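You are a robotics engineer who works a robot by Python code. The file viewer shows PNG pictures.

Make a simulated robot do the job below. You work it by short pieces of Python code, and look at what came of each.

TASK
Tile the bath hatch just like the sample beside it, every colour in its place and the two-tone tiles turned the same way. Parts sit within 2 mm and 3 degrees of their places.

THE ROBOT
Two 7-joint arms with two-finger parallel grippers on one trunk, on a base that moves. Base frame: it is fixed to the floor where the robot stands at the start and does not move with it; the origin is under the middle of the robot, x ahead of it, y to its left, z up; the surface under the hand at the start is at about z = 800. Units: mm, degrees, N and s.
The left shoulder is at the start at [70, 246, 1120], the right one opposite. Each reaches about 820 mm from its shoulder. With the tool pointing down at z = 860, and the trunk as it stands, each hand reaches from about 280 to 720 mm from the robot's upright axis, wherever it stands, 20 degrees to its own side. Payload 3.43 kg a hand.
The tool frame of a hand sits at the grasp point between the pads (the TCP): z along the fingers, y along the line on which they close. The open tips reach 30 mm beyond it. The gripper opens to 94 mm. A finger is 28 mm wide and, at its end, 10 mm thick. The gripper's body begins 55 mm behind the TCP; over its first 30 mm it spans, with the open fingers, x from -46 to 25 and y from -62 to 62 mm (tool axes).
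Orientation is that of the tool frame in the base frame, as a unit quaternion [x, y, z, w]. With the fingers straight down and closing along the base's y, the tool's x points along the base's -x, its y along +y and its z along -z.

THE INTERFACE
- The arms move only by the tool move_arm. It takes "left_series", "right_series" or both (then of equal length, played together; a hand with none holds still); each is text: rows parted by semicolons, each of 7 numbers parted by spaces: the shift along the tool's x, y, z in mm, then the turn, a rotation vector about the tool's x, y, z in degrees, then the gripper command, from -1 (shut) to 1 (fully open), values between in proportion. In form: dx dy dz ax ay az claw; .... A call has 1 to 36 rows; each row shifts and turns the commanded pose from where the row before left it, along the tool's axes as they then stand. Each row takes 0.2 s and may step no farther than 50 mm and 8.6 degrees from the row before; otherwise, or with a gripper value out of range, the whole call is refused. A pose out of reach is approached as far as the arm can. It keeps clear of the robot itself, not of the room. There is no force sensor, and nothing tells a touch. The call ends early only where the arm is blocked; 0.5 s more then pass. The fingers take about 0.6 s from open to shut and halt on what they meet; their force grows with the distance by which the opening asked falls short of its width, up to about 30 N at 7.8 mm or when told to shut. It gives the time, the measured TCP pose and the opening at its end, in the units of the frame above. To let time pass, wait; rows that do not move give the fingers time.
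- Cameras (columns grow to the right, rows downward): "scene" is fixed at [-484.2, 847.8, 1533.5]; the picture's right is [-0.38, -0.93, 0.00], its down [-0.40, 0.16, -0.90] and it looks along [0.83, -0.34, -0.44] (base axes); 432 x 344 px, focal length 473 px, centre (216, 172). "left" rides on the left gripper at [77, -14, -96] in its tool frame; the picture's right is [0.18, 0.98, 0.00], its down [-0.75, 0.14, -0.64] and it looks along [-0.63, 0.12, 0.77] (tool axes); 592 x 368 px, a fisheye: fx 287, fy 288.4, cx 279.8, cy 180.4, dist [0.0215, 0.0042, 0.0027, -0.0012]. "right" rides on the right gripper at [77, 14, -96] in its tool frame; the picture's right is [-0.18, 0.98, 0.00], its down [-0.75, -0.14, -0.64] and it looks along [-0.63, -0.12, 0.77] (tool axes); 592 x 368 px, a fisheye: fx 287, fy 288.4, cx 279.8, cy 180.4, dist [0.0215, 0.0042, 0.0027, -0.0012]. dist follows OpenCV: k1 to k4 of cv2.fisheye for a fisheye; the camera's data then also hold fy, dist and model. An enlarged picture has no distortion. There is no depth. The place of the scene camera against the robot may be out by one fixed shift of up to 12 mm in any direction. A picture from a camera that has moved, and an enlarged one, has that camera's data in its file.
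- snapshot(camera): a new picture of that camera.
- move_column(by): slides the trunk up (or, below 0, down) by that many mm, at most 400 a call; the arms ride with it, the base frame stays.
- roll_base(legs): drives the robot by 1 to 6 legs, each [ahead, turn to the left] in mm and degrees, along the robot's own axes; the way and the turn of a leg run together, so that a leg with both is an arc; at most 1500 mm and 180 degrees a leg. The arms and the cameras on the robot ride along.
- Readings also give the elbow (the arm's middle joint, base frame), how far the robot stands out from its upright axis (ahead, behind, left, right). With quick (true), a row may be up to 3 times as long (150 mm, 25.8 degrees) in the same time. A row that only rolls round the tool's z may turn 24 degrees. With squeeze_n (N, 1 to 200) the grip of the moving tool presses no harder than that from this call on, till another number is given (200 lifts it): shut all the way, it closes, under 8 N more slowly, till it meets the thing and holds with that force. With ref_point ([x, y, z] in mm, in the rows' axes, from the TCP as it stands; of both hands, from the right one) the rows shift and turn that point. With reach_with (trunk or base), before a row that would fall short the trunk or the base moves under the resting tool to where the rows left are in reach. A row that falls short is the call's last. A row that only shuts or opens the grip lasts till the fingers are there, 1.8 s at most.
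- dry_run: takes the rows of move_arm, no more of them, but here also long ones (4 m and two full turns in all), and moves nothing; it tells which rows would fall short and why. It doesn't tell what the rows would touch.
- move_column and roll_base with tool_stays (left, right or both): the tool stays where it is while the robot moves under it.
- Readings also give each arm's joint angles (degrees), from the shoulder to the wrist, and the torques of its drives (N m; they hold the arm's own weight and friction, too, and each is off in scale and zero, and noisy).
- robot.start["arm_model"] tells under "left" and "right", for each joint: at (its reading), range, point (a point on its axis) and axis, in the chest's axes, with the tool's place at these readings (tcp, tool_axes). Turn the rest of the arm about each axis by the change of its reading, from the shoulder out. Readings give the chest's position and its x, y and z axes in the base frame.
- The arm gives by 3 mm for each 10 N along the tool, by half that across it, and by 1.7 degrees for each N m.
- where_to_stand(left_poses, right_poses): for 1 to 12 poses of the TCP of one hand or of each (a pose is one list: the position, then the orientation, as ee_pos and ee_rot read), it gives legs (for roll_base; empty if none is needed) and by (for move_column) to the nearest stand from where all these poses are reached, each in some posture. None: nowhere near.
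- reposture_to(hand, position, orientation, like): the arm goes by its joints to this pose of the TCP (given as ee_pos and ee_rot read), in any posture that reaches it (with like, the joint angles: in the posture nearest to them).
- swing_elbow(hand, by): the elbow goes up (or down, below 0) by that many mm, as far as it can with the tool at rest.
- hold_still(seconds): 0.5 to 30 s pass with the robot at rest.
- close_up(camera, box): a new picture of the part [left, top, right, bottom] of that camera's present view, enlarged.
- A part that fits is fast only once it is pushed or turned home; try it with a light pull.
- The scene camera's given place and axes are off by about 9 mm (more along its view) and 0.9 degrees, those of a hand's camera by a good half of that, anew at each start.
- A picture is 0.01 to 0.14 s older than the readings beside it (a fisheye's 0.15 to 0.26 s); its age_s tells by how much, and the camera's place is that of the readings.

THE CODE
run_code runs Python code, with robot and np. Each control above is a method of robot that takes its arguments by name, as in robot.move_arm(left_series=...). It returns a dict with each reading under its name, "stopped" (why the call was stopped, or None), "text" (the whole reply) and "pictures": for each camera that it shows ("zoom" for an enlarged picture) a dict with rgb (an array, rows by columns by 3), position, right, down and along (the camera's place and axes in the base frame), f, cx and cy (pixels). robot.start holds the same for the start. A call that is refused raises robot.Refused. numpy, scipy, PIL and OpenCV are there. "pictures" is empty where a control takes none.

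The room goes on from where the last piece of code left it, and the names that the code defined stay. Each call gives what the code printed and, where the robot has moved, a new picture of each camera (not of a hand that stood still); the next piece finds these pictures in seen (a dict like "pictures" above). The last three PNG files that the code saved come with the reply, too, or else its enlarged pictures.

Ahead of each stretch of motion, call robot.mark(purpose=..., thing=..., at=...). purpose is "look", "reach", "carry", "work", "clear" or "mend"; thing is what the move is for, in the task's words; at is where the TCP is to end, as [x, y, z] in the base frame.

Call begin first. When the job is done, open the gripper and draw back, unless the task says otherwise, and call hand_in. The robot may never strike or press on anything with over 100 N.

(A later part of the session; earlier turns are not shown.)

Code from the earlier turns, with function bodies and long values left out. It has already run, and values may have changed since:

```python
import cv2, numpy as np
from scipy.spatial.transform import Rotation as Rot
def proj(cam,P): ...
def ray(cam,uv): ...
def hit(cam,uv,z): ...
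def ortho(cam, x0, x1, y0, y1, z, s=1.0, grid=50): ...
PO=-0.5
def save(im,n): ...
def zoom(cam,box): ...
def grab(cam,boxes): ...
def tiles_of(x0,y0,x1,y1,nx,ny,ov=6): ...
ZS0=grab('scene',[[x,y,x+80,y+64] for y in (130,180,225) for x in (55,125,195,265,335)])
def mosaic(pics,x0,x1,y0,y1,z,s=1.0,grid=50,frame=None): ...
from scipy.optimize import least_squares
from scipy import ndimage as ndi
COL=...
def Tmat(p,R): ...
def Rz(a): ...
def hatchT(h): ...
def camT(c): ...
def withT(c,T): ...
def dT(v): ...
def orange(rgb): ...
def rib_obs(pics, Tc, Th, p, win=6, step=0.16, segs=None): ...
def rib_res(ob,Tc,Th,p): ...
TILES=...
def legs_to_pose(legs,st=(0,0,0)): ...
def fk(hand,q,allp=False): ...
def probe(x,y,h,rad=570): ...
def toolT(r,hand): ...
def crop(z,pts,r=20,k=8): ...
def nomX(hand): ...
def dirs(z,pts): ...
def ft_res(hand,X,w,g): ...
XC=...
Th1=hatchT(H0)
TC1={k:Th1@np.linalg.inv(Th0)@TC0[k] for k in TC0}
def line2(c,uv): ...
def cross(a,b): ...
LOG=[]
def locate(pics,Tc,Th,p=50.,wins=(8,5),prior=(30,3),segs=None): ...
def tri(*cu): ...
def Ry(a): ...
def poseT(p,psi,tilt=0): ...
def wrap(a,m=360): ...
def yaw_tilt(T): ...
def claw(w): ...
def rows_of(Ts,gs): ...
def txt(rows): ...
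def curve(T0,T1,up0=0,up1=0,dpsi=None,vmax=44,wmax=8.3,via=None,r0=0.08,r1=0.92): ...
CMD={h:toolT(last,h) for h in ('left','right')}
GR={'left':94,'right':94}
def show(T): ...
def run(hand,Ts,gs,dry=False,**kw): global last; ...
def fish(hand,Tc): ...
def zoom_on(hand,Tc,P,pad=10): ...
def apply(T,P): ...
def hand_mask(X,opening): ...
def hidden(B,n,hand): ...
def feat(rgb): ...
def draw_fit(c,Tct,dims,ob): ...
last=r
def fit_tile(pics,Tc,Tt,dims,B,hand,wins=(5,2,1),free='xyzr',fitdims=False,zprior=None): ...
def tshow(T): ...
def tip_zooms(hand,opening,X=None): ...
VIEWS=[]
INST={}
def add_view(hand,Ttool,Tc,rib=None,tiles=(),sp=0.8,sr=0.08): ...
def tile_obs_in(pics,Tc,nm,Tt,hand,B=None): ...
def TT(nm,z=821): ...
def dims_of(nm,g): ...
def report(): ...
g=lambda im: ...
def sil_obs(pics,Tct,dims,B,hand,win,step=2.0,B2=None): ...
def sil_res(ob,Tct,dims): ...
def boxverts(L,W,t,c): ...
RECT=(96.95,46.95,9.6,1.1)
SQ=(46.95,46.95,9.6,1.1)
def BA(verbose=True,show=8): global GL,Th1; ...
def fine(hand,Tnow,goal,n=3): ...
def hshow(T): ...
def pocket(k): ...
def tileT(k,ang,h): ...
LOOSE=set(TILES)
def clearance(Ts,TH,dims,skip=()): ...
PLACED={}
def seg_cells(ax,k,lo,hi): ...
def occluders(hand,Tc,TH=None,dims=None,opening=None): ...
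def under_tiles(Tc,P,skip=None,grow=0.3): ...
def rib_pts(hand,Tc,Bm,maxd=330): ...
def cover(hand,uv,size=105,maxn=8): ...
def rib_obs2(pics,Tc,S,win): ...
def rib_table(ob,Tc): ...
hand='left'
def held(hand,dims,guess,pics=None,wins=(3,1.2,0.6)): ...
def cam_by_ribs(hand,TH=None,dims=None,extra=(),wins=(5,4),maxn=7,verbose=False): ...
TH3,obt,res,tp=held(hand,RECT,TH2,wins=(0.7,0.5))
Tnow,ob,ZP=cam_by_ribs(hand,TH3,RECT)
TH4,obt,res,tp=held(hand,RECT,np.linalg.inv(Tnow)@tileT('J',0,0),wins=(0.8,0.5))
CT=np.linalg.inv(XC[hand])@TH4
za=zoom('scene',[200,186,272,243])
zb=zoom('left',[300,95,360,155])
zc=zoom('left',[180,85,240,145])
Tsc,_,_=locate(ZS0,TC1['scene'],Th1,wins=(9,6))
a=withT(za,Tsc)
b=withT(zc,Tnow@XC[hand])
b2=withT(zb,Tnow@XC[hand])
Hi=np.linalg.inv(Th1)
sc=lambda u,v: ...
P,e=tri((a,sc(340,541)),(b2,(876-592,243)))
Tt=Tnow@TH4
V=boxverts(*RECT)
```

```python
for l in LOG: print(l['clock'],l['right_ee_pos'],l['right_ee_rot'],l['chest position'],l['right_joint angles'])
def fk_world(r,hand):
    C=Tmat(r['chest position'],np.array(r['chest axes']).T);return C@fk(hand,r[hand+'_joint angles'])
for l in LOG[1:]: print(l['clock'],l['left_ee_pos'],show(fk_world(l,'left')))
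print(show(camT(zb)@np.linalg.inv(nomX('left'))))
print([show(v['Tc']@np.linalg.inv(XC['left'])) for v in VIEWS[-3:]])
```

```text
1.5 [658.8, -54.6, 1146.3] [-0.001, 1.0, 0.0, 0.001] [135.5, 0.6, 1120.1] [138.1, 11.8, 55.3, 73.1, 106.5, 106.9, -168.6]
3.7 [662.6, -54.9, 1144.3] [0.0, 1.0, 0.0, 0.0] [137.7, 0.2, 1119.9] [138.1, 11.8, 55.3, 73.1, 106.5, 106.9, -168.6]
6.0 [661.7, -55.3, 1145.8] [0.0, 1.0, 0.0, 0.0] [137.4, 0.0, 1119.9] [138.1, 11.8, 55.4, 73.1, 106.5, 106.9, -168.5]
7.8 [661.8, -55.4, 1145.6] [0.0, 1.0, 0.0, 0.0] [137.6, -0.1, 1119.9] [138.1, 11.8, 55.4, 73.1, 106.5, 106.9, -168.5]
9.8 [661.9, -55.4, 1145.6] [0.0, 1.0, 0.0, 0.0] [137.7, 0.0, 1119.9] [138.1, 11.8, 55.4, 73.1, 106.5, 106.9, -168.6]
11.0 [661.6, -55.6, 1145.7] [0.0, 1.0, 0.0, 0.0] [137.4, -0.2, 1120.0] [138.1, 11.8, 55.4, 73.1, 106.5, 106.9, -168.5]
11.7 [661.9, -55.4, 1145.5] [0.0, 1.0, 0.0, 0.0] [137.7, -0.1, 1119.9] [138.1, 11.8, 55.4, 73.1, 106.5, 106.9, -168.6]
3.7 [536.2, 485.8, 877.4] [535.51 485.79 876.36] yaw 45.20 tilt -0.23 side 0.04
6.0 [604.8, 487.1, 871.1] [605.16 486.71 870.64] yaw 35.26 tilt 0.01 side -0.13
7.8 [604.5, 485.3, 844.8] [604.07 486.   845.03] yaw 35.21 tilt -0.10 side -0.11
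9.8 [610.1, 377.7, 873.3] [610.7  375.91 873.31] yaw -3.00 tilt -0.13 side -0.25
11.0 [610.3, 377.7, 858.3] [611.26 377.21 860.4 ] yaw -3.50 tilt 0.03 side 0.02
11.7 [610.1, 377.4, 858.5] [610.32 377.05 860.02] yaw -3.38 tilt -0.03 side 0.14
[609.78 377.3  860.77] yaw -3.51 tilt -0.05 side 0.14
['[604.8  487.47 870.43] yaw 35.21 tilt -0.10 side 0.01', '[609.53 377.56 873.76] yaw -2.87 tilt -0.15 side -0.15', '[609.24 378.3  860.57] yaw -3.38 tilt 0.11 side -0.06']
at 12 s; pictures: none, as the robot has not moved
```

```python
PLACED['J']=dict(src='G1',T=np.linalg.inv(Th1)@Tnow@TH4)
def best_read(hand):
    a=toolT(last,hand);b=fk_world(last,hand)
    return Tmat((a[:3,3]+b[:3,3])/2,Rot.from_matrix([a[:3,:3],b[:3,:3]]).mean().as_matrix())
for k,v in TILES.items(): TILES[k]=(round(v[0]-1.6,1),round(v[1]+0.6,1),v[2])
for n in ('W1','W2','B1','B2','B4','W5','W6','TT2','W8','TT1'): print(n,TILES[n],INST[n].round(1))
ZT=819.8
NAME={'W':'white tile','G':'green tile','B':'blue tile','K':'black tile','T':'two-tone tile'}
def dims_n(n): return SQ if n[0] in 'TK' else RECT
DEPTH=4.0
def grasp_pose(Tt,psi,tilt=0,up=0,xoff=0,depth=None):
    """tool pose whose fingertip middle lies depth below the tile's top; xoff moves it toward the camera end"""
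    T=poseT([0,0,0],psi,tilt);tip=Tt[:3,3]+[0,0,up-(depth or DEPTH)]-Rz(psi)[:,0]*xoff
    T[:3,3]=tip-30*T[:3,2];return T
def reach(hand,n,psi,tilt=0,up=24,opening=64,dpsi=None,up0=45,up1=25,xoff=0,dry=False,via=None,keep=1):
    goal=grasp_pose(TT(n,ZT),psi,tilt,up,xoff)
    Ts=curve(CMD[hand],goal,up0,up1,dpsi=dpsi,r0=0.12,via=via);Ts+=[Ts[-1]]*2
    gs=[GR[hand]]*keep+[opening]*(len(Ts)-1-keep);cl=clearance(Ts[1:],None,None)
    print('reach',n,len(gs),'rows, clearance',cl)
    d=run(hand,Ts,gs,dry=True)
    if dry or not d.startswith('every row is in reach') or cl[0]<4: print(d);return None
    robot.mark(purpose='reach',thing=NAME[n[0]],at=[round(float(v),1) for v in grasp_pose(TT(n,ZT),psi,tilt,0,xoff)[:3,3]])
    return run(hand,Ts,gs)
def see_tile(hand,n,psi):
    Tr=best_read(hand);Tc=Tr@XC[hand];dm=dims_n(n);Tt=Tmat(TT(n,ZT)[:3,3],Rz(psi));Bm=hand_mask(XC[hand],last[hand+'_opening']);V=boxverts(*dm)
    pics=[zoom_on(hand,Tc,apply(Tt,V),16)]
    T,d,ob,res=fit_tile(pics,Tc,Tt,dm,Bm,hand,wins=(6,3,1.5),zprior=0.15)
    if dm is RECT or dm[0]>60: pics=[zoom_on(hand,Tc,apply(T,V[V[:,0]>0]),14),zoom_on(hand,Tc,apply(T,V[V[:,0]<0]),14)]+pics
    T,d,ob,res=fit_tile(pics,Tc,T,dm,Bm,hand,wins=(1.5,0.7))
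    cnt=[int((ob[:,2]==i).sum()) for i in np.unique(ob[:,2])]
    print('tile',n,tshow(T),'moved',(T[:3,3]-Tt[:3,3]).round(1),'edges',cnt,'rms',res.std().round(3))
    save(draw_fit(pics[-1],np.linalg.inv(Tc)@T,dm,ob),'a.png')
    ok=len(cnt)==4 and res.std()<0.2 and np.linalg.norm((T[:3,3]-Tt[:3,3]))<9 and abs(T[2,3]-ZT)<3
    if ok: INST[n]=np.array([T[0,3],T[1,3],np.degrees(np.arctan2(T[1,0],T[0,0]))]);add_view(hand,Tr,Tc,None,[(n,ob[abs(res)<0.3])],sp=0.7)
    return ok,Tr,T
CMD['left']=best_read('left');GR['left']=55
r=reach('left','W1',62.2)
ok,Tr,Tt=see_tile('left','W1',62.2)
```

```text
W1 (np.float64(581.0), np.float64(643.5), 62) [581.7 640.8  62.3]
W2 (np.float64(743.9), np.float64(464.9), 21) [746.5 462.6  21.2]
B1 (np.float64(700.7), np.float64(734.8), -9.5) [701.1 733.2 -10.2]
B2 (np.float64(728.5), np.float64(643.8), -35) [729.6 641.6 -33.9]
B4 (np.float64(843.0), np.float64(422.1), 78) [846.  420.5  77.7]
W5 (np.float64(959.6), np.float64(383.4), 70) [962.9 382.   70.7]
W6 (np.float64(881.8), np.float64(259.2), 55) [885.5 257.4  54.8]
TT2 (np.float64(950.8), np.float64(-95.7), 73) [953.9 -96.8 117.5]
W8 (np.float64(952.3), np.float64(-186.7), -39) [ 957.4 -187.   -38. ]
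TT1 (np.float64(516.9), np.float64(-0.7), 19) [516.4  -0.4  65.2]
Traceback (most recent call last):
  File "code41", line 38, in <module>
    r=reach('left','W1',62.2)
  File "code41", line 19, in reach
    gs=[GR[hand]]*keep+[opening]*(len(Ts)-1-keep);cl=clearance(Ts[1:],None,None)
                                                     ~~~~~~~~~^^^^^^^^^^^^^^^^^^
  File "code33", line 11, in clearance
    V=np.array([[x*dims[0]/2,y*dims[1]/2,-dims[2]] for x in (-1,-.5,0,.5,1) for y in (-1,0,1)]);best=(99,None);Hi=np.linalg.inv(Th1)
                   ~~~~^^^
TypeError: 'NoneType' object is not subscriptable
at 12 s; pictures: none, as the robot has not moved
```

```python
for n in ('W1','W2','B1','B2','B4','W5','W6','TT2','W8','TT1'):
    a=INST[n];TILES[n]=(round(float(a[0]-0.8),1),round(float(a[1]+0.7),1),float(a[2]-45 if n[0]=='T' else a[2]))
_cl=clearance
def clearance(Ts,TH,dims,skip=()): return _cl(Ts,TH,dims or RECT,skip)
r=reach('left','W1',62.3)
if r: ok,Tr,Tt=see_tile('left','W1',62.3)
```

```text
reach W1 12 rows, clearance (11.3, 'hatch')
t 14.1 rows 12 stopped None | cmd [580.9 641.5 869.8] yaw 62.30 tilt 0.00 side 0.00 | read [581.9 643.5 870.8] yaw 62.01 tilt 0.00 side 0.00 open 64.1
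   q [128.3, 34.6, -32.6, 68.9, 25.8, -61.4, 27.2] chest [137.7, 0.1, 1120.0] elbow [404.2, 428.6, 1242.1]
tile W1 [584.15 646.55 818.45] yaw 62.64 tilt [0. 0.] moved [ 3.2  5.  -1.4] edges [45, 20, 20, 45] rms 0.097
at 14 s; pictures: scene, left, a.png
```

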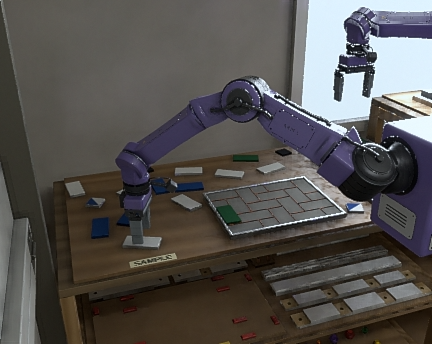

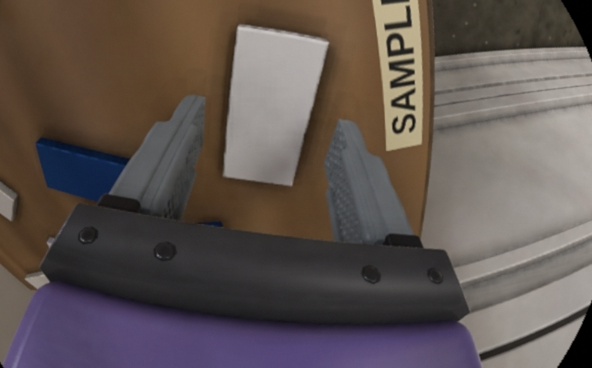

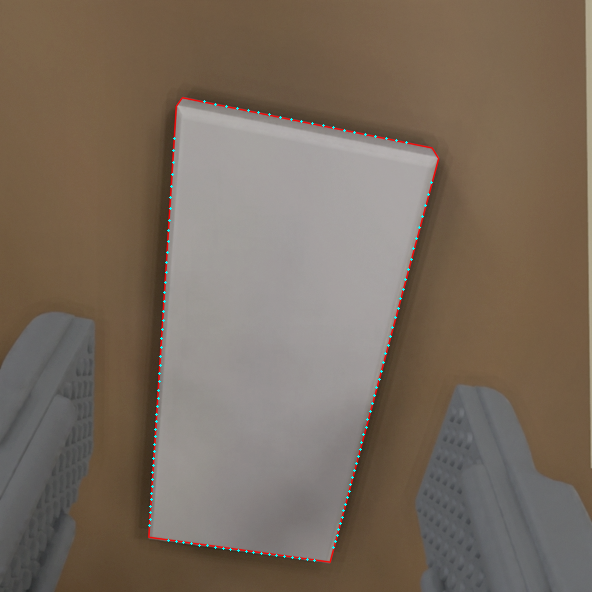

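```python
VIEWS.pop()
last=robot.hold_still(seconds=0.5);print(last['clock'],show(toolT(last,'left')),'|',show(fk_world(last,'left')))
ok,Tr,Tt=see_tile('left','W1',62.3)
```

```text
14.6 [581.8 643.6 870.5] yaw 62.10 tilt 0.00 side 0.00 | [582.05 642.25 871.01] yaw 61.96 tilt -0.01 side -0.03
tile W1 [583.86 644.06 819.17] yaw 62.25 tilt [0. 0.] moved [ 3.   2.6 -0.6] edges [45, 20, 20, 45] rms 0.058
at 15 s; pictures: scene, a.png
```

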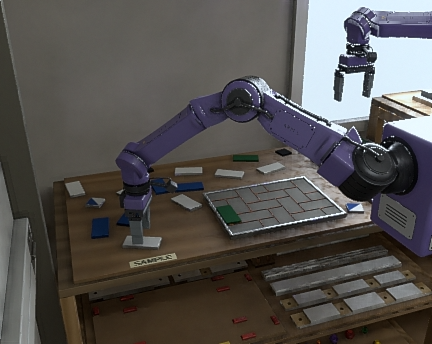

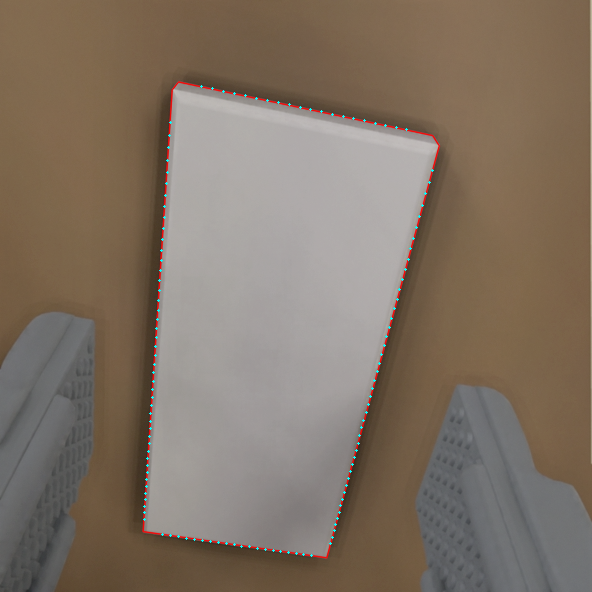

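```python
NS=3
def reach(hand,n,psi,tilt=0,up=24,opening=64,dpsi=None,up0=45,up1=30,xoff=0,dry=False,via=None,keep=1,pre=None):
    goal=grasp_pose(TT(n,ZT),psi,tilt,up,xoff)
    Ts=curve(CMD[hand],goal,up0,up1,dpsi=dpsi,r0=0.12,r1=0.88,via=via);Ts+=[Ts[-1]]*NS
    gs=[GR[hand]]*keep+[opening]*(len(Ts)-1-keep);cl=clearance(Ts[1:],None,None)
    print('reach',n,len(gs),'rows, clearance',cl)
    d=run(hand,Ts,gs,dry=True)
    if dry or not d.startswith('every row is in reach') or cl[0]<4: print(d);return None
    robot.mark(purpose='reach',thing=NAME[n[0]],at=[round(float(v),1) for v in grasp_pose(TT(n,ZT),psi,tilt,0,xoff)[:3,3]])
    return run(hand,Ts,gs)
def grasp(hand,n,Tr,Tt,tilt=0,xoff=0,depth=None):
    psi=np.degrees(np.arctan2(Tt[1,0],Tt[0,0]));goal=grasp_pose(Tt,psi,tilt,0,xoff,depth)
    Ts=fine(hand,Tr,goal);Ts+=[Ts[-1]]*4;o=GR[hand]
    run(hand,Ts,[o,min(o,60),min(o,57),min(o,57),42,42,42])
    TH,ob,res,pics=held(hand,dims_n(n),np.linalg.inv(goal)@Tt)
    print(hshow(TH),len(ob),res.std().round(3));LOOSE.discard(n)
    save(draw_fit(pics[-1],np.linalg.inv(XC[hand])@TH,dims_n(n),ob),'a.png')
    return (45<last[hand+'_opening']<47.5 and res.std()<0.15 and last['stopped'] is None),TH
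def carry(hand,n,k,ang,TH,h=16,dpsi=None,up0=65,up1=35,via=None,dry=False):
    goal=tileT(k,ang,h)@np.linalg.inv(TH);ps,ti=yaw_tilt(goal);tip=apply(goal,TH[:3,3]);goal=poseT([0,0,0],ps,ti if abs(ti)>1 else 0);goal[:3,3]=tip-goal[:3,:3]@TH[:3,3]
    Ts=curve(CMD[hand],goal,up0,up1,dpsi=dpsi,r0=0.15,r1=0.88,via=via);Ts+=[Ts[-1]]*NS;cl=clearance(Ts,TH,dims_n(n))
    print('carry',n,'to',k,len(Ts)-1,'rows, clearance',cl)
    d=run(hand,Ts,42,dry=True)
    if dry or not d.startswith('every row is in reach') or cl[0]<3: print(d);return None
    robot.mark(purpose='carry',thing=NAME[n[0]],at=[round(float(v),1) for v in goal[:3,3]-[0,0,h-4]])
    return run(hand,Ts,42)
def over(hand,n,k,TH,add=True):
    dm=dims_n(n);TH2,obt,res,tp=held(hand,dm,TH,wins=(0.7,0.5));print(hshow(TH2),len(obt),res.std().round(3))
    Tnow,ob,Z=cam_by_ribs(hand,TH2,dm,tp)
    M=np.linalg.inv(Th1)@Tnow@TH2;print('tile over',k,'error',(M[:2,3]-pocket(k)[0]).round(2),'h',(M[2,3]-8.1).round(2),tshow(M))
    if add and len(ob)>10: add_view(hand,best_read(hand),Tnow@XC[hand],ob,sp=0.7)
    CT=np.linalg.inv(XC[hand])@TH2;save(np.hstack([draw_fit(tp[0],CT,dm,obt),draw_fit(tp[1],CT,dm,obt)]),'b.png')
    return Tnow,TH2
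ZF=-1.5
ok,TH=grasp('left','W1',Tr,Tt)
if ok and carry('left','W1','Q',90,TH): Tnow,TH2=over('left','W1','Q',TH)
```

```text
t 16.6 rows 7 stopped None | cmd [582.82 642.64 844.21] yaw 62.51 tilt 0.01 side 0.01 | read [583.5 641.9 843.6] yaw 62.52 tilt -0.10 side 0.06 open 46.3
   q [123.8, 36.0, -30.2, 66.9, 25.9, -59.2, 26.7] chest [137.6, -0.1, 1119.9] elbow [406.9, 429.9, 1222.5]
in hand: xyz [ 0.09  0.12 25.02] depth 4.98 rot [-0.2  -0.38 -0.22] 84 0.026
carry W1 to Q 13 rows, clearance (5.8, 'hatch')
t 19.3 rows 13 stopped None | cmd [534.63 357.43 872.84] yaw 86.96 tilt 0.00 side 0.00 | read [535.6 358.1 872.3] yaw 86.92 tilt 0.17 side -0.16 open 46.3
   q [146.1, -2.1, -20.7, 123.2, 36.8, -32.5, 52.9] chest [137.6, 0.0, 1119.9] elbow [390.7, 246.7, 1344.2]
in hand: xyz [ 0.17  0.11 25.06] depth 4.94 rot [-0.23 -0.39 -0.23] 84 0.033
ribs 32 of 38 rms 0.023 dev [ 0.12  0.17 -0.23 -0.01  0.09  0.13] sd [0.1  0.1  0.52 0.12 0.07 0.03]
tile over Q error [0.83 0.56] h 15.65 [-99.17 125.56  23.75] yaw 89.83 tilt [ 0.46 -0.38]
at 19 s; pictures: scene, left, a.png, b.png
```

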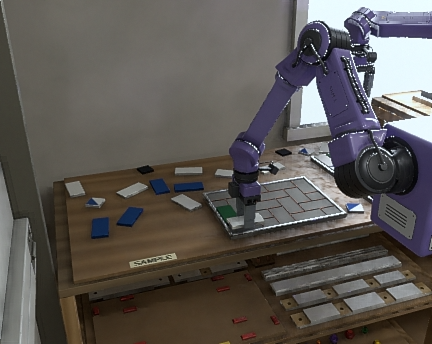

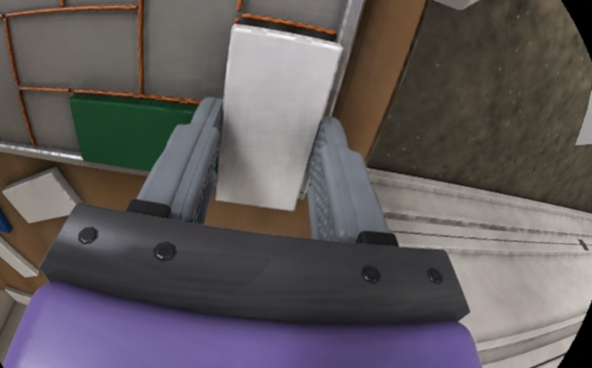

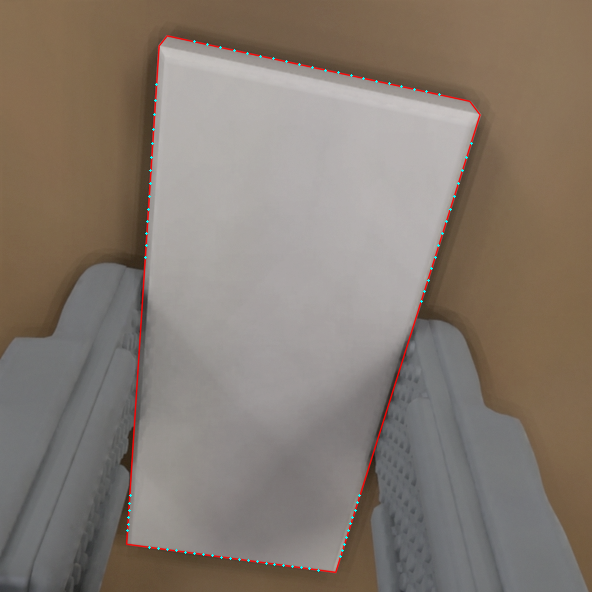

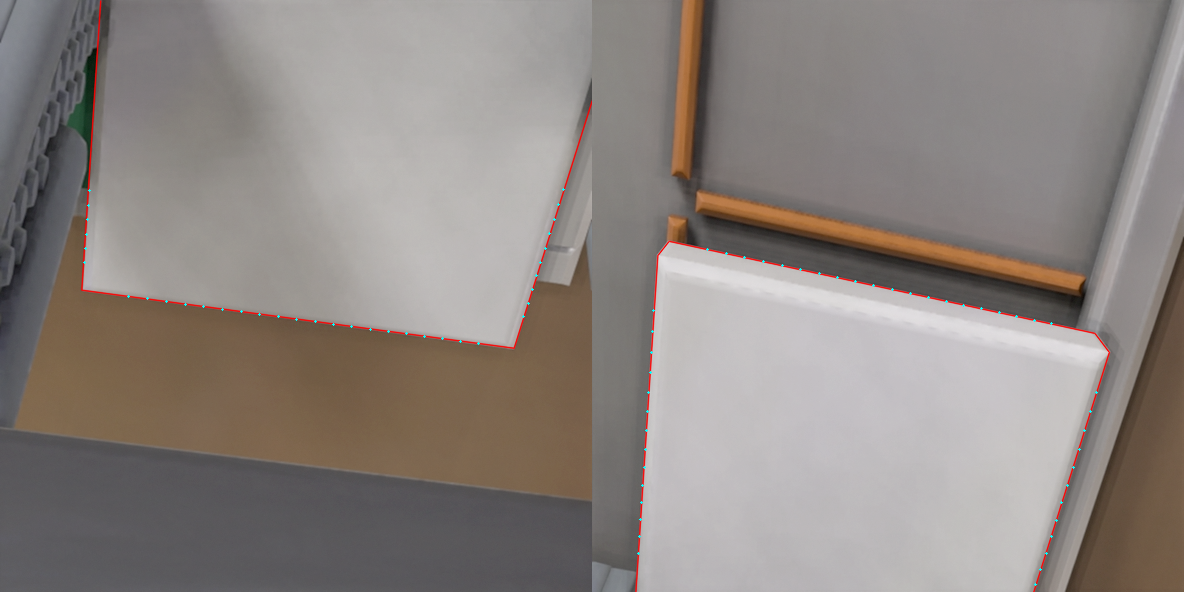

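```python
def finger_floor(k,ang,TH,opening=56):
    """lowest allowed height of the tile above the floor so that the fingertips stay clear"""
    T=np.linalg.inv(Th1)@tileT(k,ang,0)@np.linalg.inv(TH)
    P=apply(T,np.array([[x,s*y,30.] for x in np.linspace(-14.5,14.5,11) for s in (1,-1) for y in np.linspace(23.5,opening/2+10.5,12)]));need=np.full(len(P),1.7+1.5)
    need[(abs(P[:,0])>124)|(abs(P[:,1])>174)]=4.5+2.6
    for j in PLACED:
        uv,hor=pocket(j);hu,hv=(23.5,23.5) if COL[j] in('black','two') else ((23.5,48.5) if hor else (48.5,23.5))
        need[(abs(P[:,0]-uv[0])<hu+1.2)&(abs(P[:,1]-uv[1])<hv+1.2)]=8.1+1.9
    return max(1.0,float((need-P[:,2]).max()))
def lower(hand,k,ang,Tnow,TH,h=None,n=3,dxy=(0,0)):
    h=finger_floor(k,ang,TH) if h is None else h
    goal=tileT(k,ang,h);goal[:3,3]+=Th1[:3,:2]@np.array(dxy,float);goal=goal@np.linalg.inv(TH)
    # keep the hand's lean as it is unless the tile is clearly off level
    M=Tnow@TH
    if np.degrees(np.linalg.norm(M[2,:2]))<0.8:
        dps=wrap(yaw_tilt(goal)[0]-yaw_tilt(Tnow)[0]);c=apply(goal,TH[:3,3]);goal[:3,:3]=Rz(dps)@Tnow[:3,:3];goal[:3,3]=c-goal[:3,:3]@TH[:3,3]
    Ts=fine(hand,Tnow,goal,n);Ts+=[Ts[-1]]*NS;print('lower to h',round(h,2))
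    return run(hand,Ts,42)
def corner_err(k,ang,Tnow,TH,dm):
    M=np.linalg.inv(Th1)@Tnow@TH;G=np.linalg.inv(Th1)@tileT(k,ang,0);V=boxverts(*dm)[3::4]
    E=apply(M,V)-apply(G,V);return float(abs(E[:,:2]).max())
r=lower('left','Q',90,Tnow,TH2)
Tnow,TH3=over('left','W1','Q',TH2);print('corner error',corner_err('Q',90,Tnow,TH3,RECT))
```

```text
lower to h 7.1
t 20.6 rows 6 stopped None | cmd [533.75 356.91 864.29] yaw 87.14 tilt 0.00 side 0.00 | read [534.6 359.  864.1] yaw 86.76 tilt 0.17 side -0.16 open 46.3
   q [145.0, -1.4, -20.3, 123.1, 36.7, -31.0, 52.1] chest [137.8, 0.1, 1119.9] elbow [395.9, 249.4, 1340.3]
in hand: xyz [ 0.17  0.12 25.08] depth 4.92 rot [-0.24 -0.42 -0.24] 83 0.035
ribs 28 of 33 rms 0.024 dev [ 1.42  0.18 -0.62 -0.01  0.07  0.06] sd [0.11 0.13 0.52 0.12 0.1  0.03]
tile over Q error [-0.25  0.1 ] h 7.81 [-100.25  125.1    15.91] yaw 89.72 tilt [ 0.52 -0.38]
corner error 0.42241862491596294
at 21 s; pictures: scene, left, b.png
```

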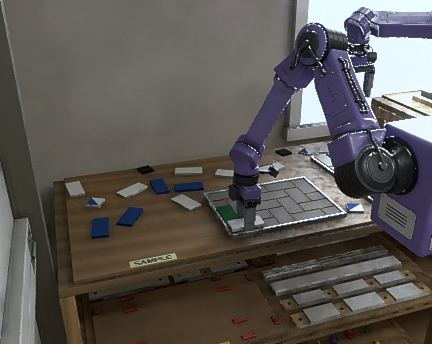

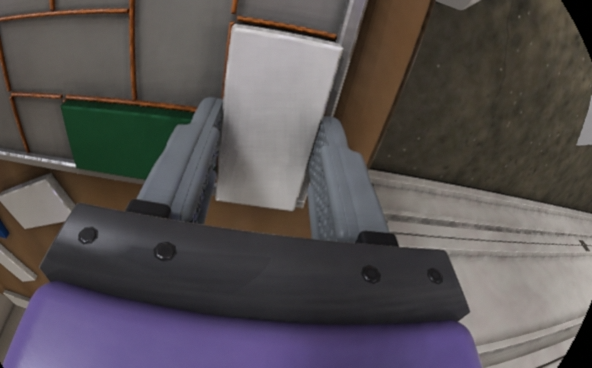

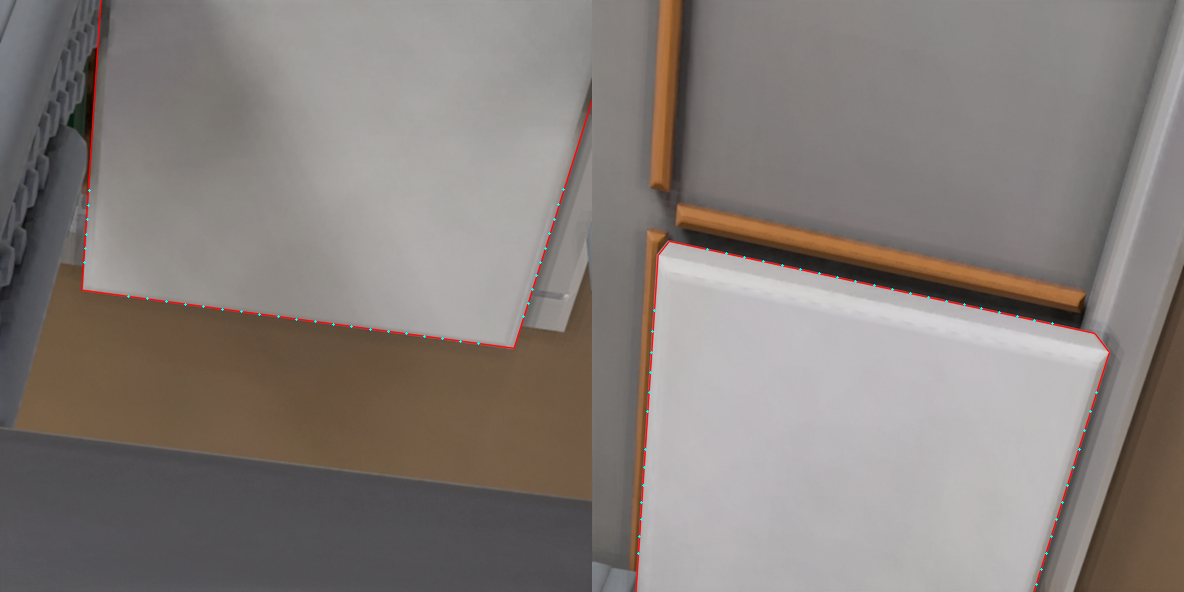

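```python
def release(hand,n,k,ang,Tnow,opening=55):
    robot.mark(purpose='clear',thing=NAME[n[0]],at=[round(float(v),1) for v in Tnow[:3,3]])
    r=run(hand,[CMD[hand]]*4,opening)
    if r['stopped']: CMD[hand]=best_read(hand)
    return seat(hand,n,k,ang,Tnow)
def seat(hand,n,k,ang,Tnow):
    dm=dims_n(n);TH,obt,res,tp=held(hand,dm,np.linalg.inv(Tnow)@tileT(k,ang,0),wins=(1.0,0.6))
    M=np.linalg.inv(Th1)@Tnow@TH;print('SEAT',k,'error',(M[:2,3]-pocket(k)[0]).round(2),'h',(M[2,3]-8.1).round(2),tshow(M),len(obt),res.std().round(3))
    CT=np.linalg.inv(XC[hand])@TH;save(np.hstack([draw_fit(tp[0],CT,dm,obt),draw_fit(tp[1],CT,dm,obt)]),'c.png')
    PLACED[k]=dict(src=n,T=M);return M
M=release('left','W1','Q',90,Tnow)
```

```text
t 21.6 rows 3 stopped None | cmd [533.75 356.91 864.29] yaw 87.14 tilt 0.00 side 0.00 | read [534.7 359.2 864. ] yaw 87.16 tilt 0.08 side -0.08 open 55.3
   q [144.9, -1.4, -20.4, 123.0, 36.9, -31.0, 52.5] chest [137.7, -0.1, 1119.9] elbow [395.9, 249.4, 1340.3]
SEAT Q error [-0.35 -0.11] h 0.37 [-100.35  124.89    8.47] yaw 89.42 tilt [-0.49 -0.12] 101 0.114
at 22 s; pictures: scene, left, c.png
```

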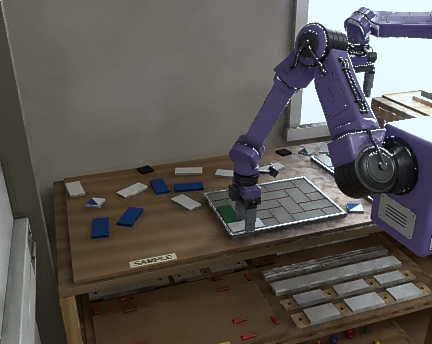

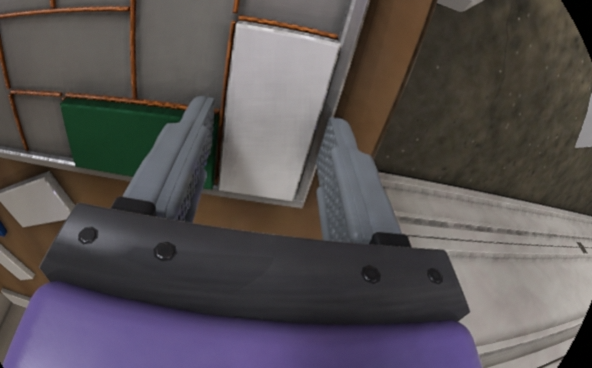

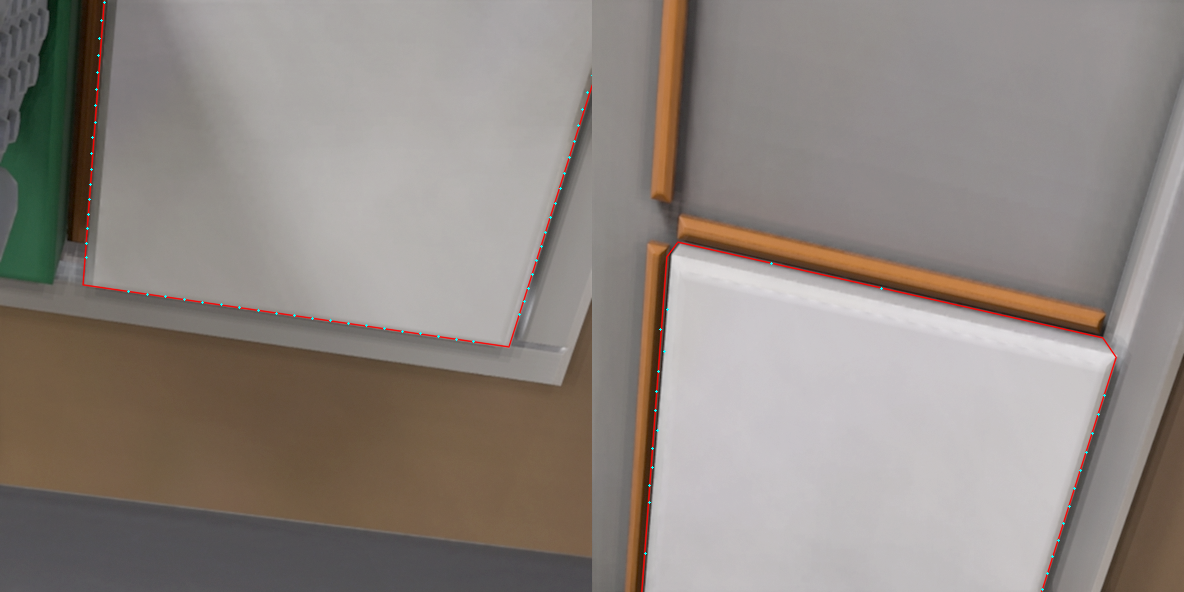

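```python
import re
def sil_obs(pics,Tct,dims,B,hand,win,step=None,edges=None):
    V=boxverts(*dims);Q=apply(Tct,V);step=step or (2.0 if dims[0]>60 else 1.0);mg=3 if dims[0]>60 else 2
    out=[];o=np.linalg.inv(Tct)[:3,3]
    for ei,(ca,cb) in enumerate(((0,1),(1,3),(3,2),(2,0))):
        if edges is not None and ei not in edges: continue
        A=V[4*ca:4*ca+4];Bv=V[4*cb:4*cb+4];mid=(A+Bv)/2;outw=np.r_[mid[3,:2],0];outw/=np.linalg.norm(outw)
        k=int(np.argmax(np.arctan2((mid-o)@outw,o[2]-mid[:,2])));i,j=4*ca+k,4*cb+k
        ln=np.linalg.norm(V[i]-V[j]);S=np.arange(mg,ln-mg+.1,step)/ln;Pq=Q[i]+(Q[j]-Q[i])*S[:,None]
        N=np.cross(Q[i],Q[j]);N/=np.linalg.norm(N)
        if N@(Tct[:3,:3]@outw)<0: N=-N;i,j=j,i
        nr=N[:2]/np.linalg.norm(N[:2]);Pq=Pq[Pq[:,2]>0.3*np.linalg.norm(Pq,axis=1)]
        if not len(Pq): continue
        pn=Pq[:,:2]/Pq[:,2:];ok=np.ones(len(pn),bool)
        if B is not None: ok=~hidden(B,pn,hand)&~hidden(B,pn+nr*0.005,hand)&~hidden(B,pn-nr*0.005,hand)
        for p,Pc in zip(pn[ok],Pq[ok]):
            zz=Pc[2]
            for c in pics:
                w=win/zz*c['f']/np.linalg.norm(N[:2]);ts=np.arange(-w-6,w+6.01,0.25);uv=p*c['f']+[c['cx'],c['cy']]+ts[:,None]*nr+PO
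                h_,w_=c['rgb'].shape[:2]
                if uv.min()<2 or uv[:,0].max()>w_-3 or uv[:,1].max()>h_-3: continue
                if '_L' not in c: c['_F']=feat(c['rgb']);c['_L']=((c['rgb']/255.)**2.2).astype(np.float32)
                F=np.stack([ndi.map_coordinates(c['_F'][...,k],[uv[:,1],uv[:,0]],order=1) for k in range(3)],1)
                Lr=np.stack([ndi.map_coordinates(c['_L'][...,q],[uv[:,1],uv[:,0]],order=1) for q in range(3)],1)
                G=np.zeros(len(ts));G[4:-4]=np.linalg.norm(F[8:]-F[:-8],axis=1);G[:20]=0;G[-20:]=0
                if win<1.1:
                    Lg=np.sqrt(Lr);G2=np.zeros(len(ts));G2[4:-4]=np.linalg.norm(Lg[8:]-Lg[:-8],axis=1);G2[:20]=0;G2[-20:]=0;G=0.4*G+G2*1.5
                k=np.argmax(G)
                if G[k]<0.04 or k==20 or k==len(G)-21: break
                Lr=Lr[k-16:k+17];a=Lr[:6].mean(0);b=Lr[-6:].mean(0);d=b-a
                if np.linalg.norm(d)<1e-3: break
                al=np.clip((Lr-a)@d/(d@d),-0.1,1.1);t0=ts[k]+(0.5-al.mean())*33*0.25
                if abs(t0-ts[k])>2: break
                out.append([*(p+nr*t0/c['f']),i,j,zz]);break
    return np.array(out).reshape(-1,5)
def held(hand,dims,guess,pics=None,wins=(3,1.2,0.6),sig=(3,1,3,0.5,1.0,1)):
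    X=XC[hand];Bm=hand_mask(X,last[hand+'_opening']);Xi=np.linalg.inv(X)
    if pics is None:
        V=boxverts(*dims)
        pics=[zoom_on(hand,X,apply(guess,V[V[:,0]>0]),14),zoom_on(hand,X,apply(guess,V[V[:,0]<0]),14),zoom_on(hand,X,apply(guess,V),10)]
    v=np.zeros(6)
    for win in wins:
        ob=sil_obs(pics,Xi@guess@dT(v),dims,Bm,hand,win);s=0.06*max(1,win)
        f=lambda v:np.r_[np.arctan(sil_res(ob,Xi@guess@dT(v),dims)/(4*s))*4/np.sqrt(max(1,len(ob)/25)),v/np.array(sig)]
        v=least_squares(f,v).x
    T=guess@dT(v);return T,ob,sil_res(ob,Xi@T,dims),pics
BA(show=5)
r=reach('left','TT1',65.2)
if r: ok,Tr,Tt=see_tile('left','TT1',65.2)
```

```text
chi2 62.3 it 1 XL [ 6.05  3.93  5.89  0.4  -0.18 -0.08] [0.19 0.19 0.6  0.06 0.07 0.05] XR [ 0.01 -3.97 -9.88  0.29  0.29 -0.29] [0.33 0.34 0.63 0.12 0.11 0.07]
H [627.38 226.81 823.41  -3.28] [0.41 0.38 0.66 0.06] {'ztop': (819.07, 0.68), 'dl': (0.32, 0.18), 'w': (13.65, 0.07), 'p': (50.0, 0.02)}
   left [ 0.3  -0.18 -0.03  0.02 -0.09  0.02]
   left [ 0.67  0.6  -1.92  0.06 -0.04 -0.08]
   left [-0.    0.    0.19 -0.01  0.05 -0.  ]
   left [-0.13 -0.12  0.09 -0.01  0.01  0.03]
   left [ 0.49  0.17  0.03  0.    0.01 -0.  ]
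reach TT1 14 rows, clearance (15.2, 'hatch')
t 25.7 rows 14 stopped None | cmd [515.6   0.3 869.8] yaw 65.20 tilt 0.00 side 0.00 | read [515.4   0.  872. ] yaw 64.99 tilt -0.13 side 0.22 open 64.4
   q [140.3, -9.7, 38.3, 112.2, -20.6, -40.1, 137.5] chest [137.6, -0.1, 1120.1] elbow [405.1, 180.7, 1321.9]
tile TT1 [517.66   1.1  816.7 ] yaw 65.16 tilt [0. 0.] moved [ 2.1  0.8 -3.1] edges [33, 44, 44, 42] rms 0.265
at 26 s; pictures: scene, left, a.png
```

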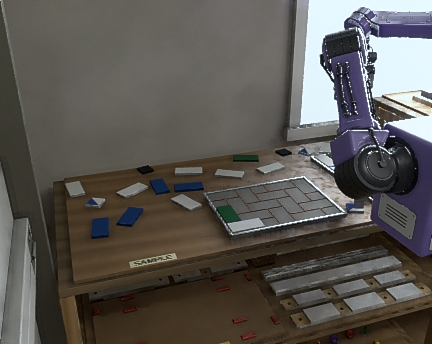

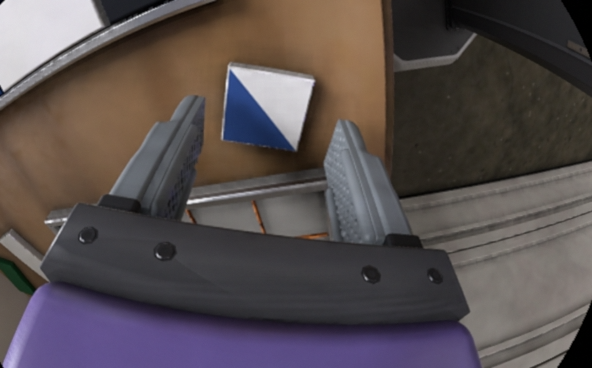

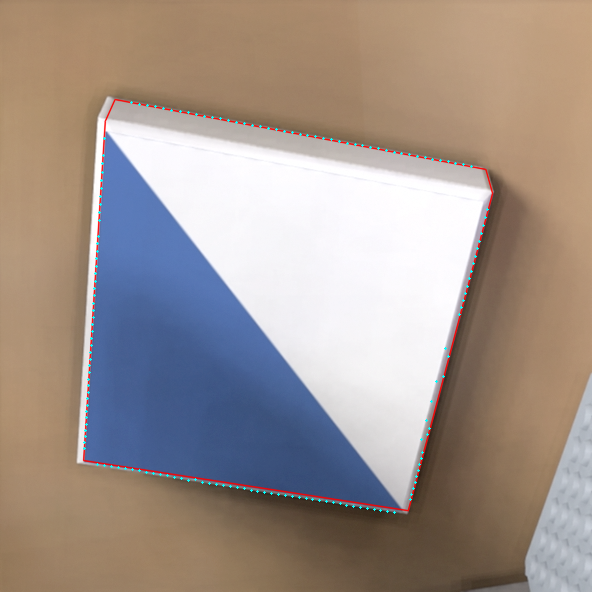

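```python
EDGE={'wood':False}
def sil_obs(pics,Tct,dims,B,hand,win,step=None,edges=None):
    V=boxverts(*dims);Q=apply(Tct,V);step=step or (2.0 if dims[0]>60 else 1.0);mg=3 if dims[0]>60 else 2
    out=[];o=np.linalg.inv(Tct)[:3,3]
    for ei,(ca,cb) in enumerate(((0,1),(1,3),(3,2),(2,0))):
        if edges is not None and ei not in edges: continue
        A=V[4*ca:4*ca+4];Bv=V[4*cb:4*cb+4];mid=(A+Bv)/2;outw=np.r_[mid[3,:2],0];outw/=np.linalg.norm(outw)
        k=int(np.argmax(np.arctan2((mid-o)@outw,o[2]-mid[:,2])));i,j=4*ca+k,4*cb+k
        ln=np.linalg.norm(V[i]-V[j]);S=np.arange(mg,ln-mg+.1,step)/ln;Pq=Q[i]+(Q[j]-Q[i])*S[:,None]
        N=np.cross(Q[i],Q[j]);N/=np.linalg.norm(N)
        if N@(Tct[:3,:3]@outw)<0: N=-N;i,j=j,i
        nr=N[:2]/np.linalg.norm(N[:2]);Pq=Pq[Pq[:,2]>0.3*np.linalg.norm(Pq,axis=1)]
        if not len(Pq): continue
        pn=Pq[:,:2]/Pq[:,2:];ok=np.ones(len(pn),bool)
        if B is not None: ok=~hidden(B,pn,hand)&~hidden(B,pn+nr*0.005,hand)&~hidden(B,pn-nr*0.005,hand)
        for p,Pc in zip(pn[ok],Pq[ok]):
            zz=Pc[2]
            for c in pics:
                w=win/zz*c['f']/np.linalg.norm(N[:2]);ts=np.arange(-w-6,w+6.01,0.25);uv=p*c['f']+[c['cx'],c['cy']]+ts[:,None]*nr+PO
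                h_,w_=c['rgb'].shape[:2]
                if uv.min()<2 or uv[:,0].max()>w_-3 or uv[:,1].max()>h_-3: continue
                if '_L' not in c: c['_F']=feat(c['rgb']);c['_L']=((c['rgb']/255.)**2.2).astype(np.float32)
                F=np.stack([ndi.map_coordinates(c['_F'][...,k],[uv[:,1],uv[:,0]],order=1) for k in range(3)],1)
                Lr=np.stack([ndi.map_coordinates(c['_L'][...,q],[uv[:,1],uv[:,0]],order=1) for q in range(3)],1)
                G=np.zeros(len(ts))
                if EDGE['wood']:
                    br=np.clip(F[:,0],0.02,0.6);G[6:-6]=br[12:]-br[:-12]
                else:
                    G[4:-4]=np.linalg.norm(F[8:]-F[:-8],axis=1)
                    if win<1.1: Lg=np.sqrt(Lr);G[4:-4]=0.4*G[4:-4]+1.5*np.linalg.norm(Lg[8:]-Lg[:-8],axis=1)
                G[:20]=0;G[-20:]=0;k=np.argmax(G)
                if G[k]<0.04 or k==20 or k==len(G)-21: break
                Lr=Lr[k-16:k+17];a=Lr[:6].mean(0);b=Lr[-6:].mean(0);d=b-a
                if np.linalg.norm(d)<1e-3: break
                al=np.clip((Lr-a)@d/(d@d),-0.1,1.1);t0=ts[k]+(0.5-al.mean())*33*0.25
                if abs(t0-ts[k])>2: t0=ts[k] if EDGE['wood'] else None
                if t0 is not None: out.append([*(p+nr*t0/c['f']),i,j,zz])
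                break
    return np.array(out).reshape(-1,5)
def wood(fn):
    def w(*a,**k):
        EDGE['wood']=True
        try: return fn(*a,**k)
        finally: EDGE['wood']=False
    return w
see_tile=wood(see_tile);grasp=wood(grasp)
ok,Tr,Tt=see_tile('left','TT1',65.2);print(ok)
zb=zoom('left',[385,0,592,130]);save(g(zb['rgb']),'b.png')
Tc=Tr@XC['left'];c=withT(seen['left'],Tc)
for z in (100,200,300): print(z,hit(c,np.array([[397,70],[455,58],[475,35]]),z).round().tolist())
```

```text
tile TT1 [517.81   0.15 818.94] yaw 65.12 tilt [0. 0.] moved [ 2.2 -0.1 -0.9] edges [44, 44, 44, 44] rms 0.065
True
100 [[190.0, 275.0, 100.0], [-28.0, 261.0, 100.0], [-109.0, 186.0, 100.0]]
200 [[225.0, 236.0, 200.0], [32.0, 223.0, 200.0], [-39.0, 157.0, 200.0]]
300 [[260.0, 196.0, 300.0], [92.0, 185.0, 300.0], [30.0, 128.0, 300.0]]
at 26 s; pictures: a.png, b.png
```

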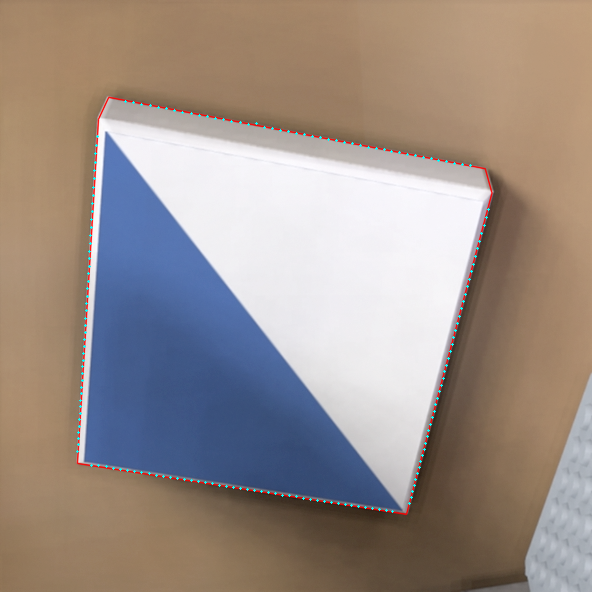

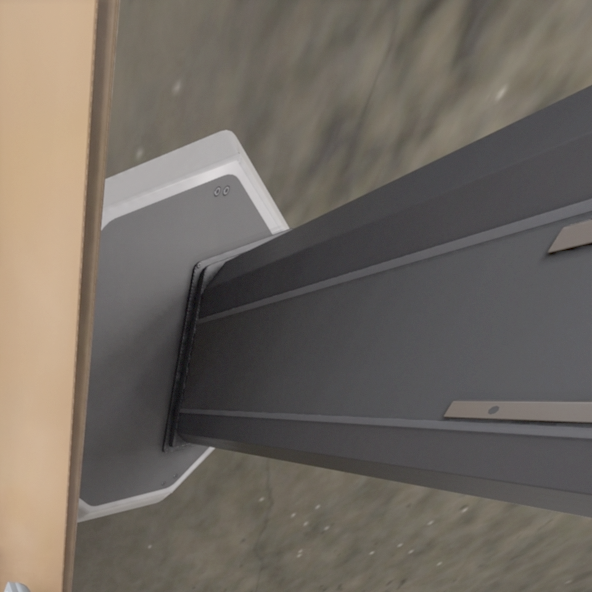

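```python
def over(hand,n,k,TH,add=True):
    dm=dims_n(n);TH2,obt,res,tp=held(hand,dm,TH,wins=(0.6,0.45),sig=(1,0.3,1,0.2,0.6,0.2));print(hshow(TH2),len(obt),res.std().round(3))
    D=np.linalg.inv(TH)@TH2
    if n[0]=='T' and np.linalg.norm(D[:3,3])<1.2: TH2=TH
    Tnow,ob,Z=cam_by_ribs(hand,TH2,dm,tp)
    M=np.linalg.inv(Th1)@Tnow@TH2;print('tile over',k,'error',(M[:2,3]-pocket(k)[0]).round(2),'h',(M[2,3]-8.1).round(2),tshow(M))
    if add and len(ob)>10: add_view(hand,best_read(hand),Tnow@XC[hand],ob,sp=0.7)
    CT=np.linalg.inv(XC[hand])@TH2;save(np.hstack([draw_fit(tp[0],CT,dm,obt),draw_fit(tp[1],CT,dm,obt)]),'b.png')
    return Tnow,TH2
DEPTH=3.6
ok,TH=grasp('left','TT1',Tr,Tt)
if ok and carry('left','TT1','F',0,TH): Tnow,TH2=over('left','TT1','F',TH)
```

```text
t 27.7 rows 7 stopped None | cmd [518.36   0.18 843.74] yaw 65.34 tilt 0.12 side -0.24 | read [517.4   0.  844.5] yaw 65.00 tilt -0.09 side -0.35 open 45.8
   q [137.0, -12.1, 36.4, 110.9, -23.6, -36.1, 137.9] chest [137.6, -0.2, 1119.6] elbow [411.5, 169.7, 1307.6]
in hand: xyz [-0.64  0.1  26.3 ] depth 3.70 rot [ 0.66  0.3  -0.14] 97 0.061
carry TT1 to F 15 rows, clearance (-2.2, 'hatch')
every row is in reach
at 28 s; pictures: scene, left, a.png
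```

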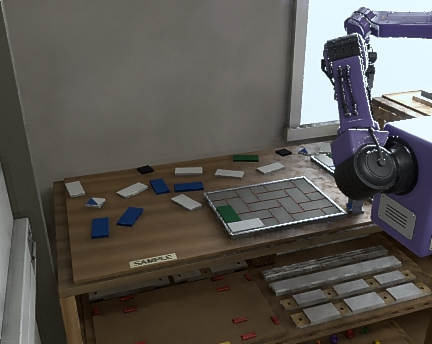

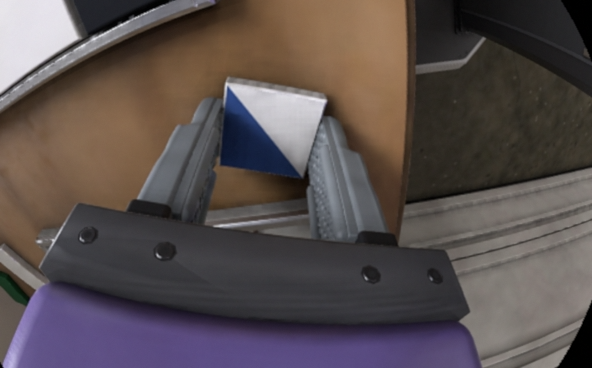

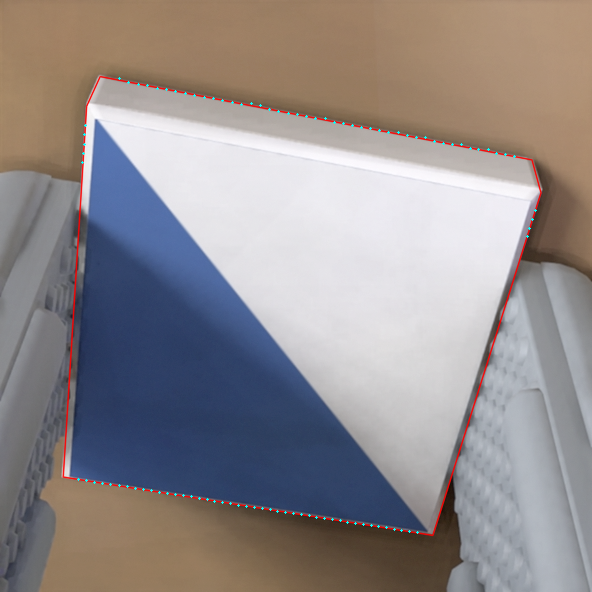

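```python
from math import comb
def curve(T0,T1,up0=0,up1=0,dpsi=None,vmax=44,wmax=8.3,via=None,r0=0.08,r1=0.92):
    p0,p1=T0[:3,3],T1[:3,3];Z=np.array([0,0,1.]);s=np.linspace(0,1,801)[:,None]
    C=[p0,p0+0.55*up0*Z,p0+up0*Z,p1+up1*Z,p1+0.55*up1*Z,p1]
    P=sum(comb(5,i)*s**i*(1-s)**(5-i)*C[i] for i in range(6))
    if via is not None: P=P+(64*s**3*(1-s)**3)*np.array(via)
    if dpsi is None: dpsi=wrap(yaw_tilt(T1)[0]-yaw_tilt(T0)[0])
    rv=Rot.from_matrix((Rz(dpsi)@T0[:3,:3]).T@T1[:3,:3]).as_rotvec()
    u=np.clip((s[:,0]-r0)/(r1-r0),0,1);u=u*u*(3-2*u)
    ang=np.hypot(dpsi,np.degrees(np.linalg.norm(rv)))
    dl=np.linalg.norm(np.diff(P,axis=0),axis=1);L=np.r_[0,np.cumsum(dl)]
    lim=np.minimum(np.sqrt(9**2+2*13*L),np.sqrt(6**2+2*11*(L[-1]-L)))[1:]
    cost=np.maximum(np.maximum(dl/vmax,np.diff(u)*ang/wmax),dl/lim);Cc=np.r_[0,np.cumsum(cost)];n=max(1,int(np.ceil(Cc[-1])));Ts=[]
    for k in range(n+1):
        x=np.interp(Cc[-1]*k/n,Cc,np.arange(801));p=np.array([np.interp(x,np.arange(801),P[:,i]) for i in range(3)]);w=np.interp(x,np.arange(801),u)
        Ts.append(Tmat(p,Rz(dpsi*w)@T0[:3,:3]@Rot.from_rotvec(rv*w).as_matrix()))
    Ts[0]=T0;Ts[-1]=T1
    return Ts
def carry(hand,n,k,ang,TH,h=16,dpsi=None,up0=55,up1=25,via=None,dry=False):
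    goal=tileT(k,ang,h)@np.linalg.inv(TH);ps,ti=yaw_tilt(goal);tip=apply(goal,TH[:3,3]);goal=poseT([0,0,0],ps,ti if abs(ti)>1 else 0);goal[:3,3]=tip-goal[:3,:3]@TH[:3,3]
    for extra in (0,15,30,50):
        Ts=curve(CMD[hand],goal,up0+extra,up1,dpsi=dpsi,r0=0.15,r1=0.88,via=via);Ts+=[Ts[-1]]*NS;cl=clearance(Ts,TH,dims_n(n))
        if cl[0]>=4.5: break
    print('carry',n,'to',k,len(Ts)-1,'rows, clearance',cl,'top',round(max(T[2,3] for T in Ts)))
    d=run(hand,Ts,42,dry=True)
    if dry or not d.startswith('every row is in reach') or cl[0]<3: print(d);return None
    robot.mark(purpose='carry',thing=NAME[n[0]],at=[round(float(v),1) for v in goal[:3,3]-[0,0,h-4]])
    return run(hand,Ts,42)
if carry('left','TT1','F',0,TH): Tnow,TH2=over('left','TT1','F',TH)
```

```text
carry TT1 to F 16 rows, clearance (4.9, 'hatch') top 897
t 31.0 rows 16 stopped None | cmd [685.24 373.64 873.82] yaw -3.15 tilt 0.00 side 0.00 | read [684.2 373.4 873. ] yaw -3.44 tilt -0.11 side -0.12 open 45.8
   q [124.4, 46.4, 29.2, 86.1, -41.1, -71.1, 35.3] chest [138.5, -0.1, 1118.2] elbow [392.0, 449.0, 1218.8]
in hand: xyz [-0.65  0.09 26.42] depth 3.58 rot [ 0.7   0.63 -0.11] 96 0.031
ribs 60 of 60 rms 0.048 dev [ 0.68  0.71  0.22 -0.02 -0.19 -0.03] sd [0.19 0.11 0.38 0.09 0.08 0.05]
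tile over F error [-1.67  0.37] h 14.97 [ 48.33 150.37  23.07] yaw -0.25 tilt [-0.22  0.56]
at 31 s; pictures: scene, left, b.png
```

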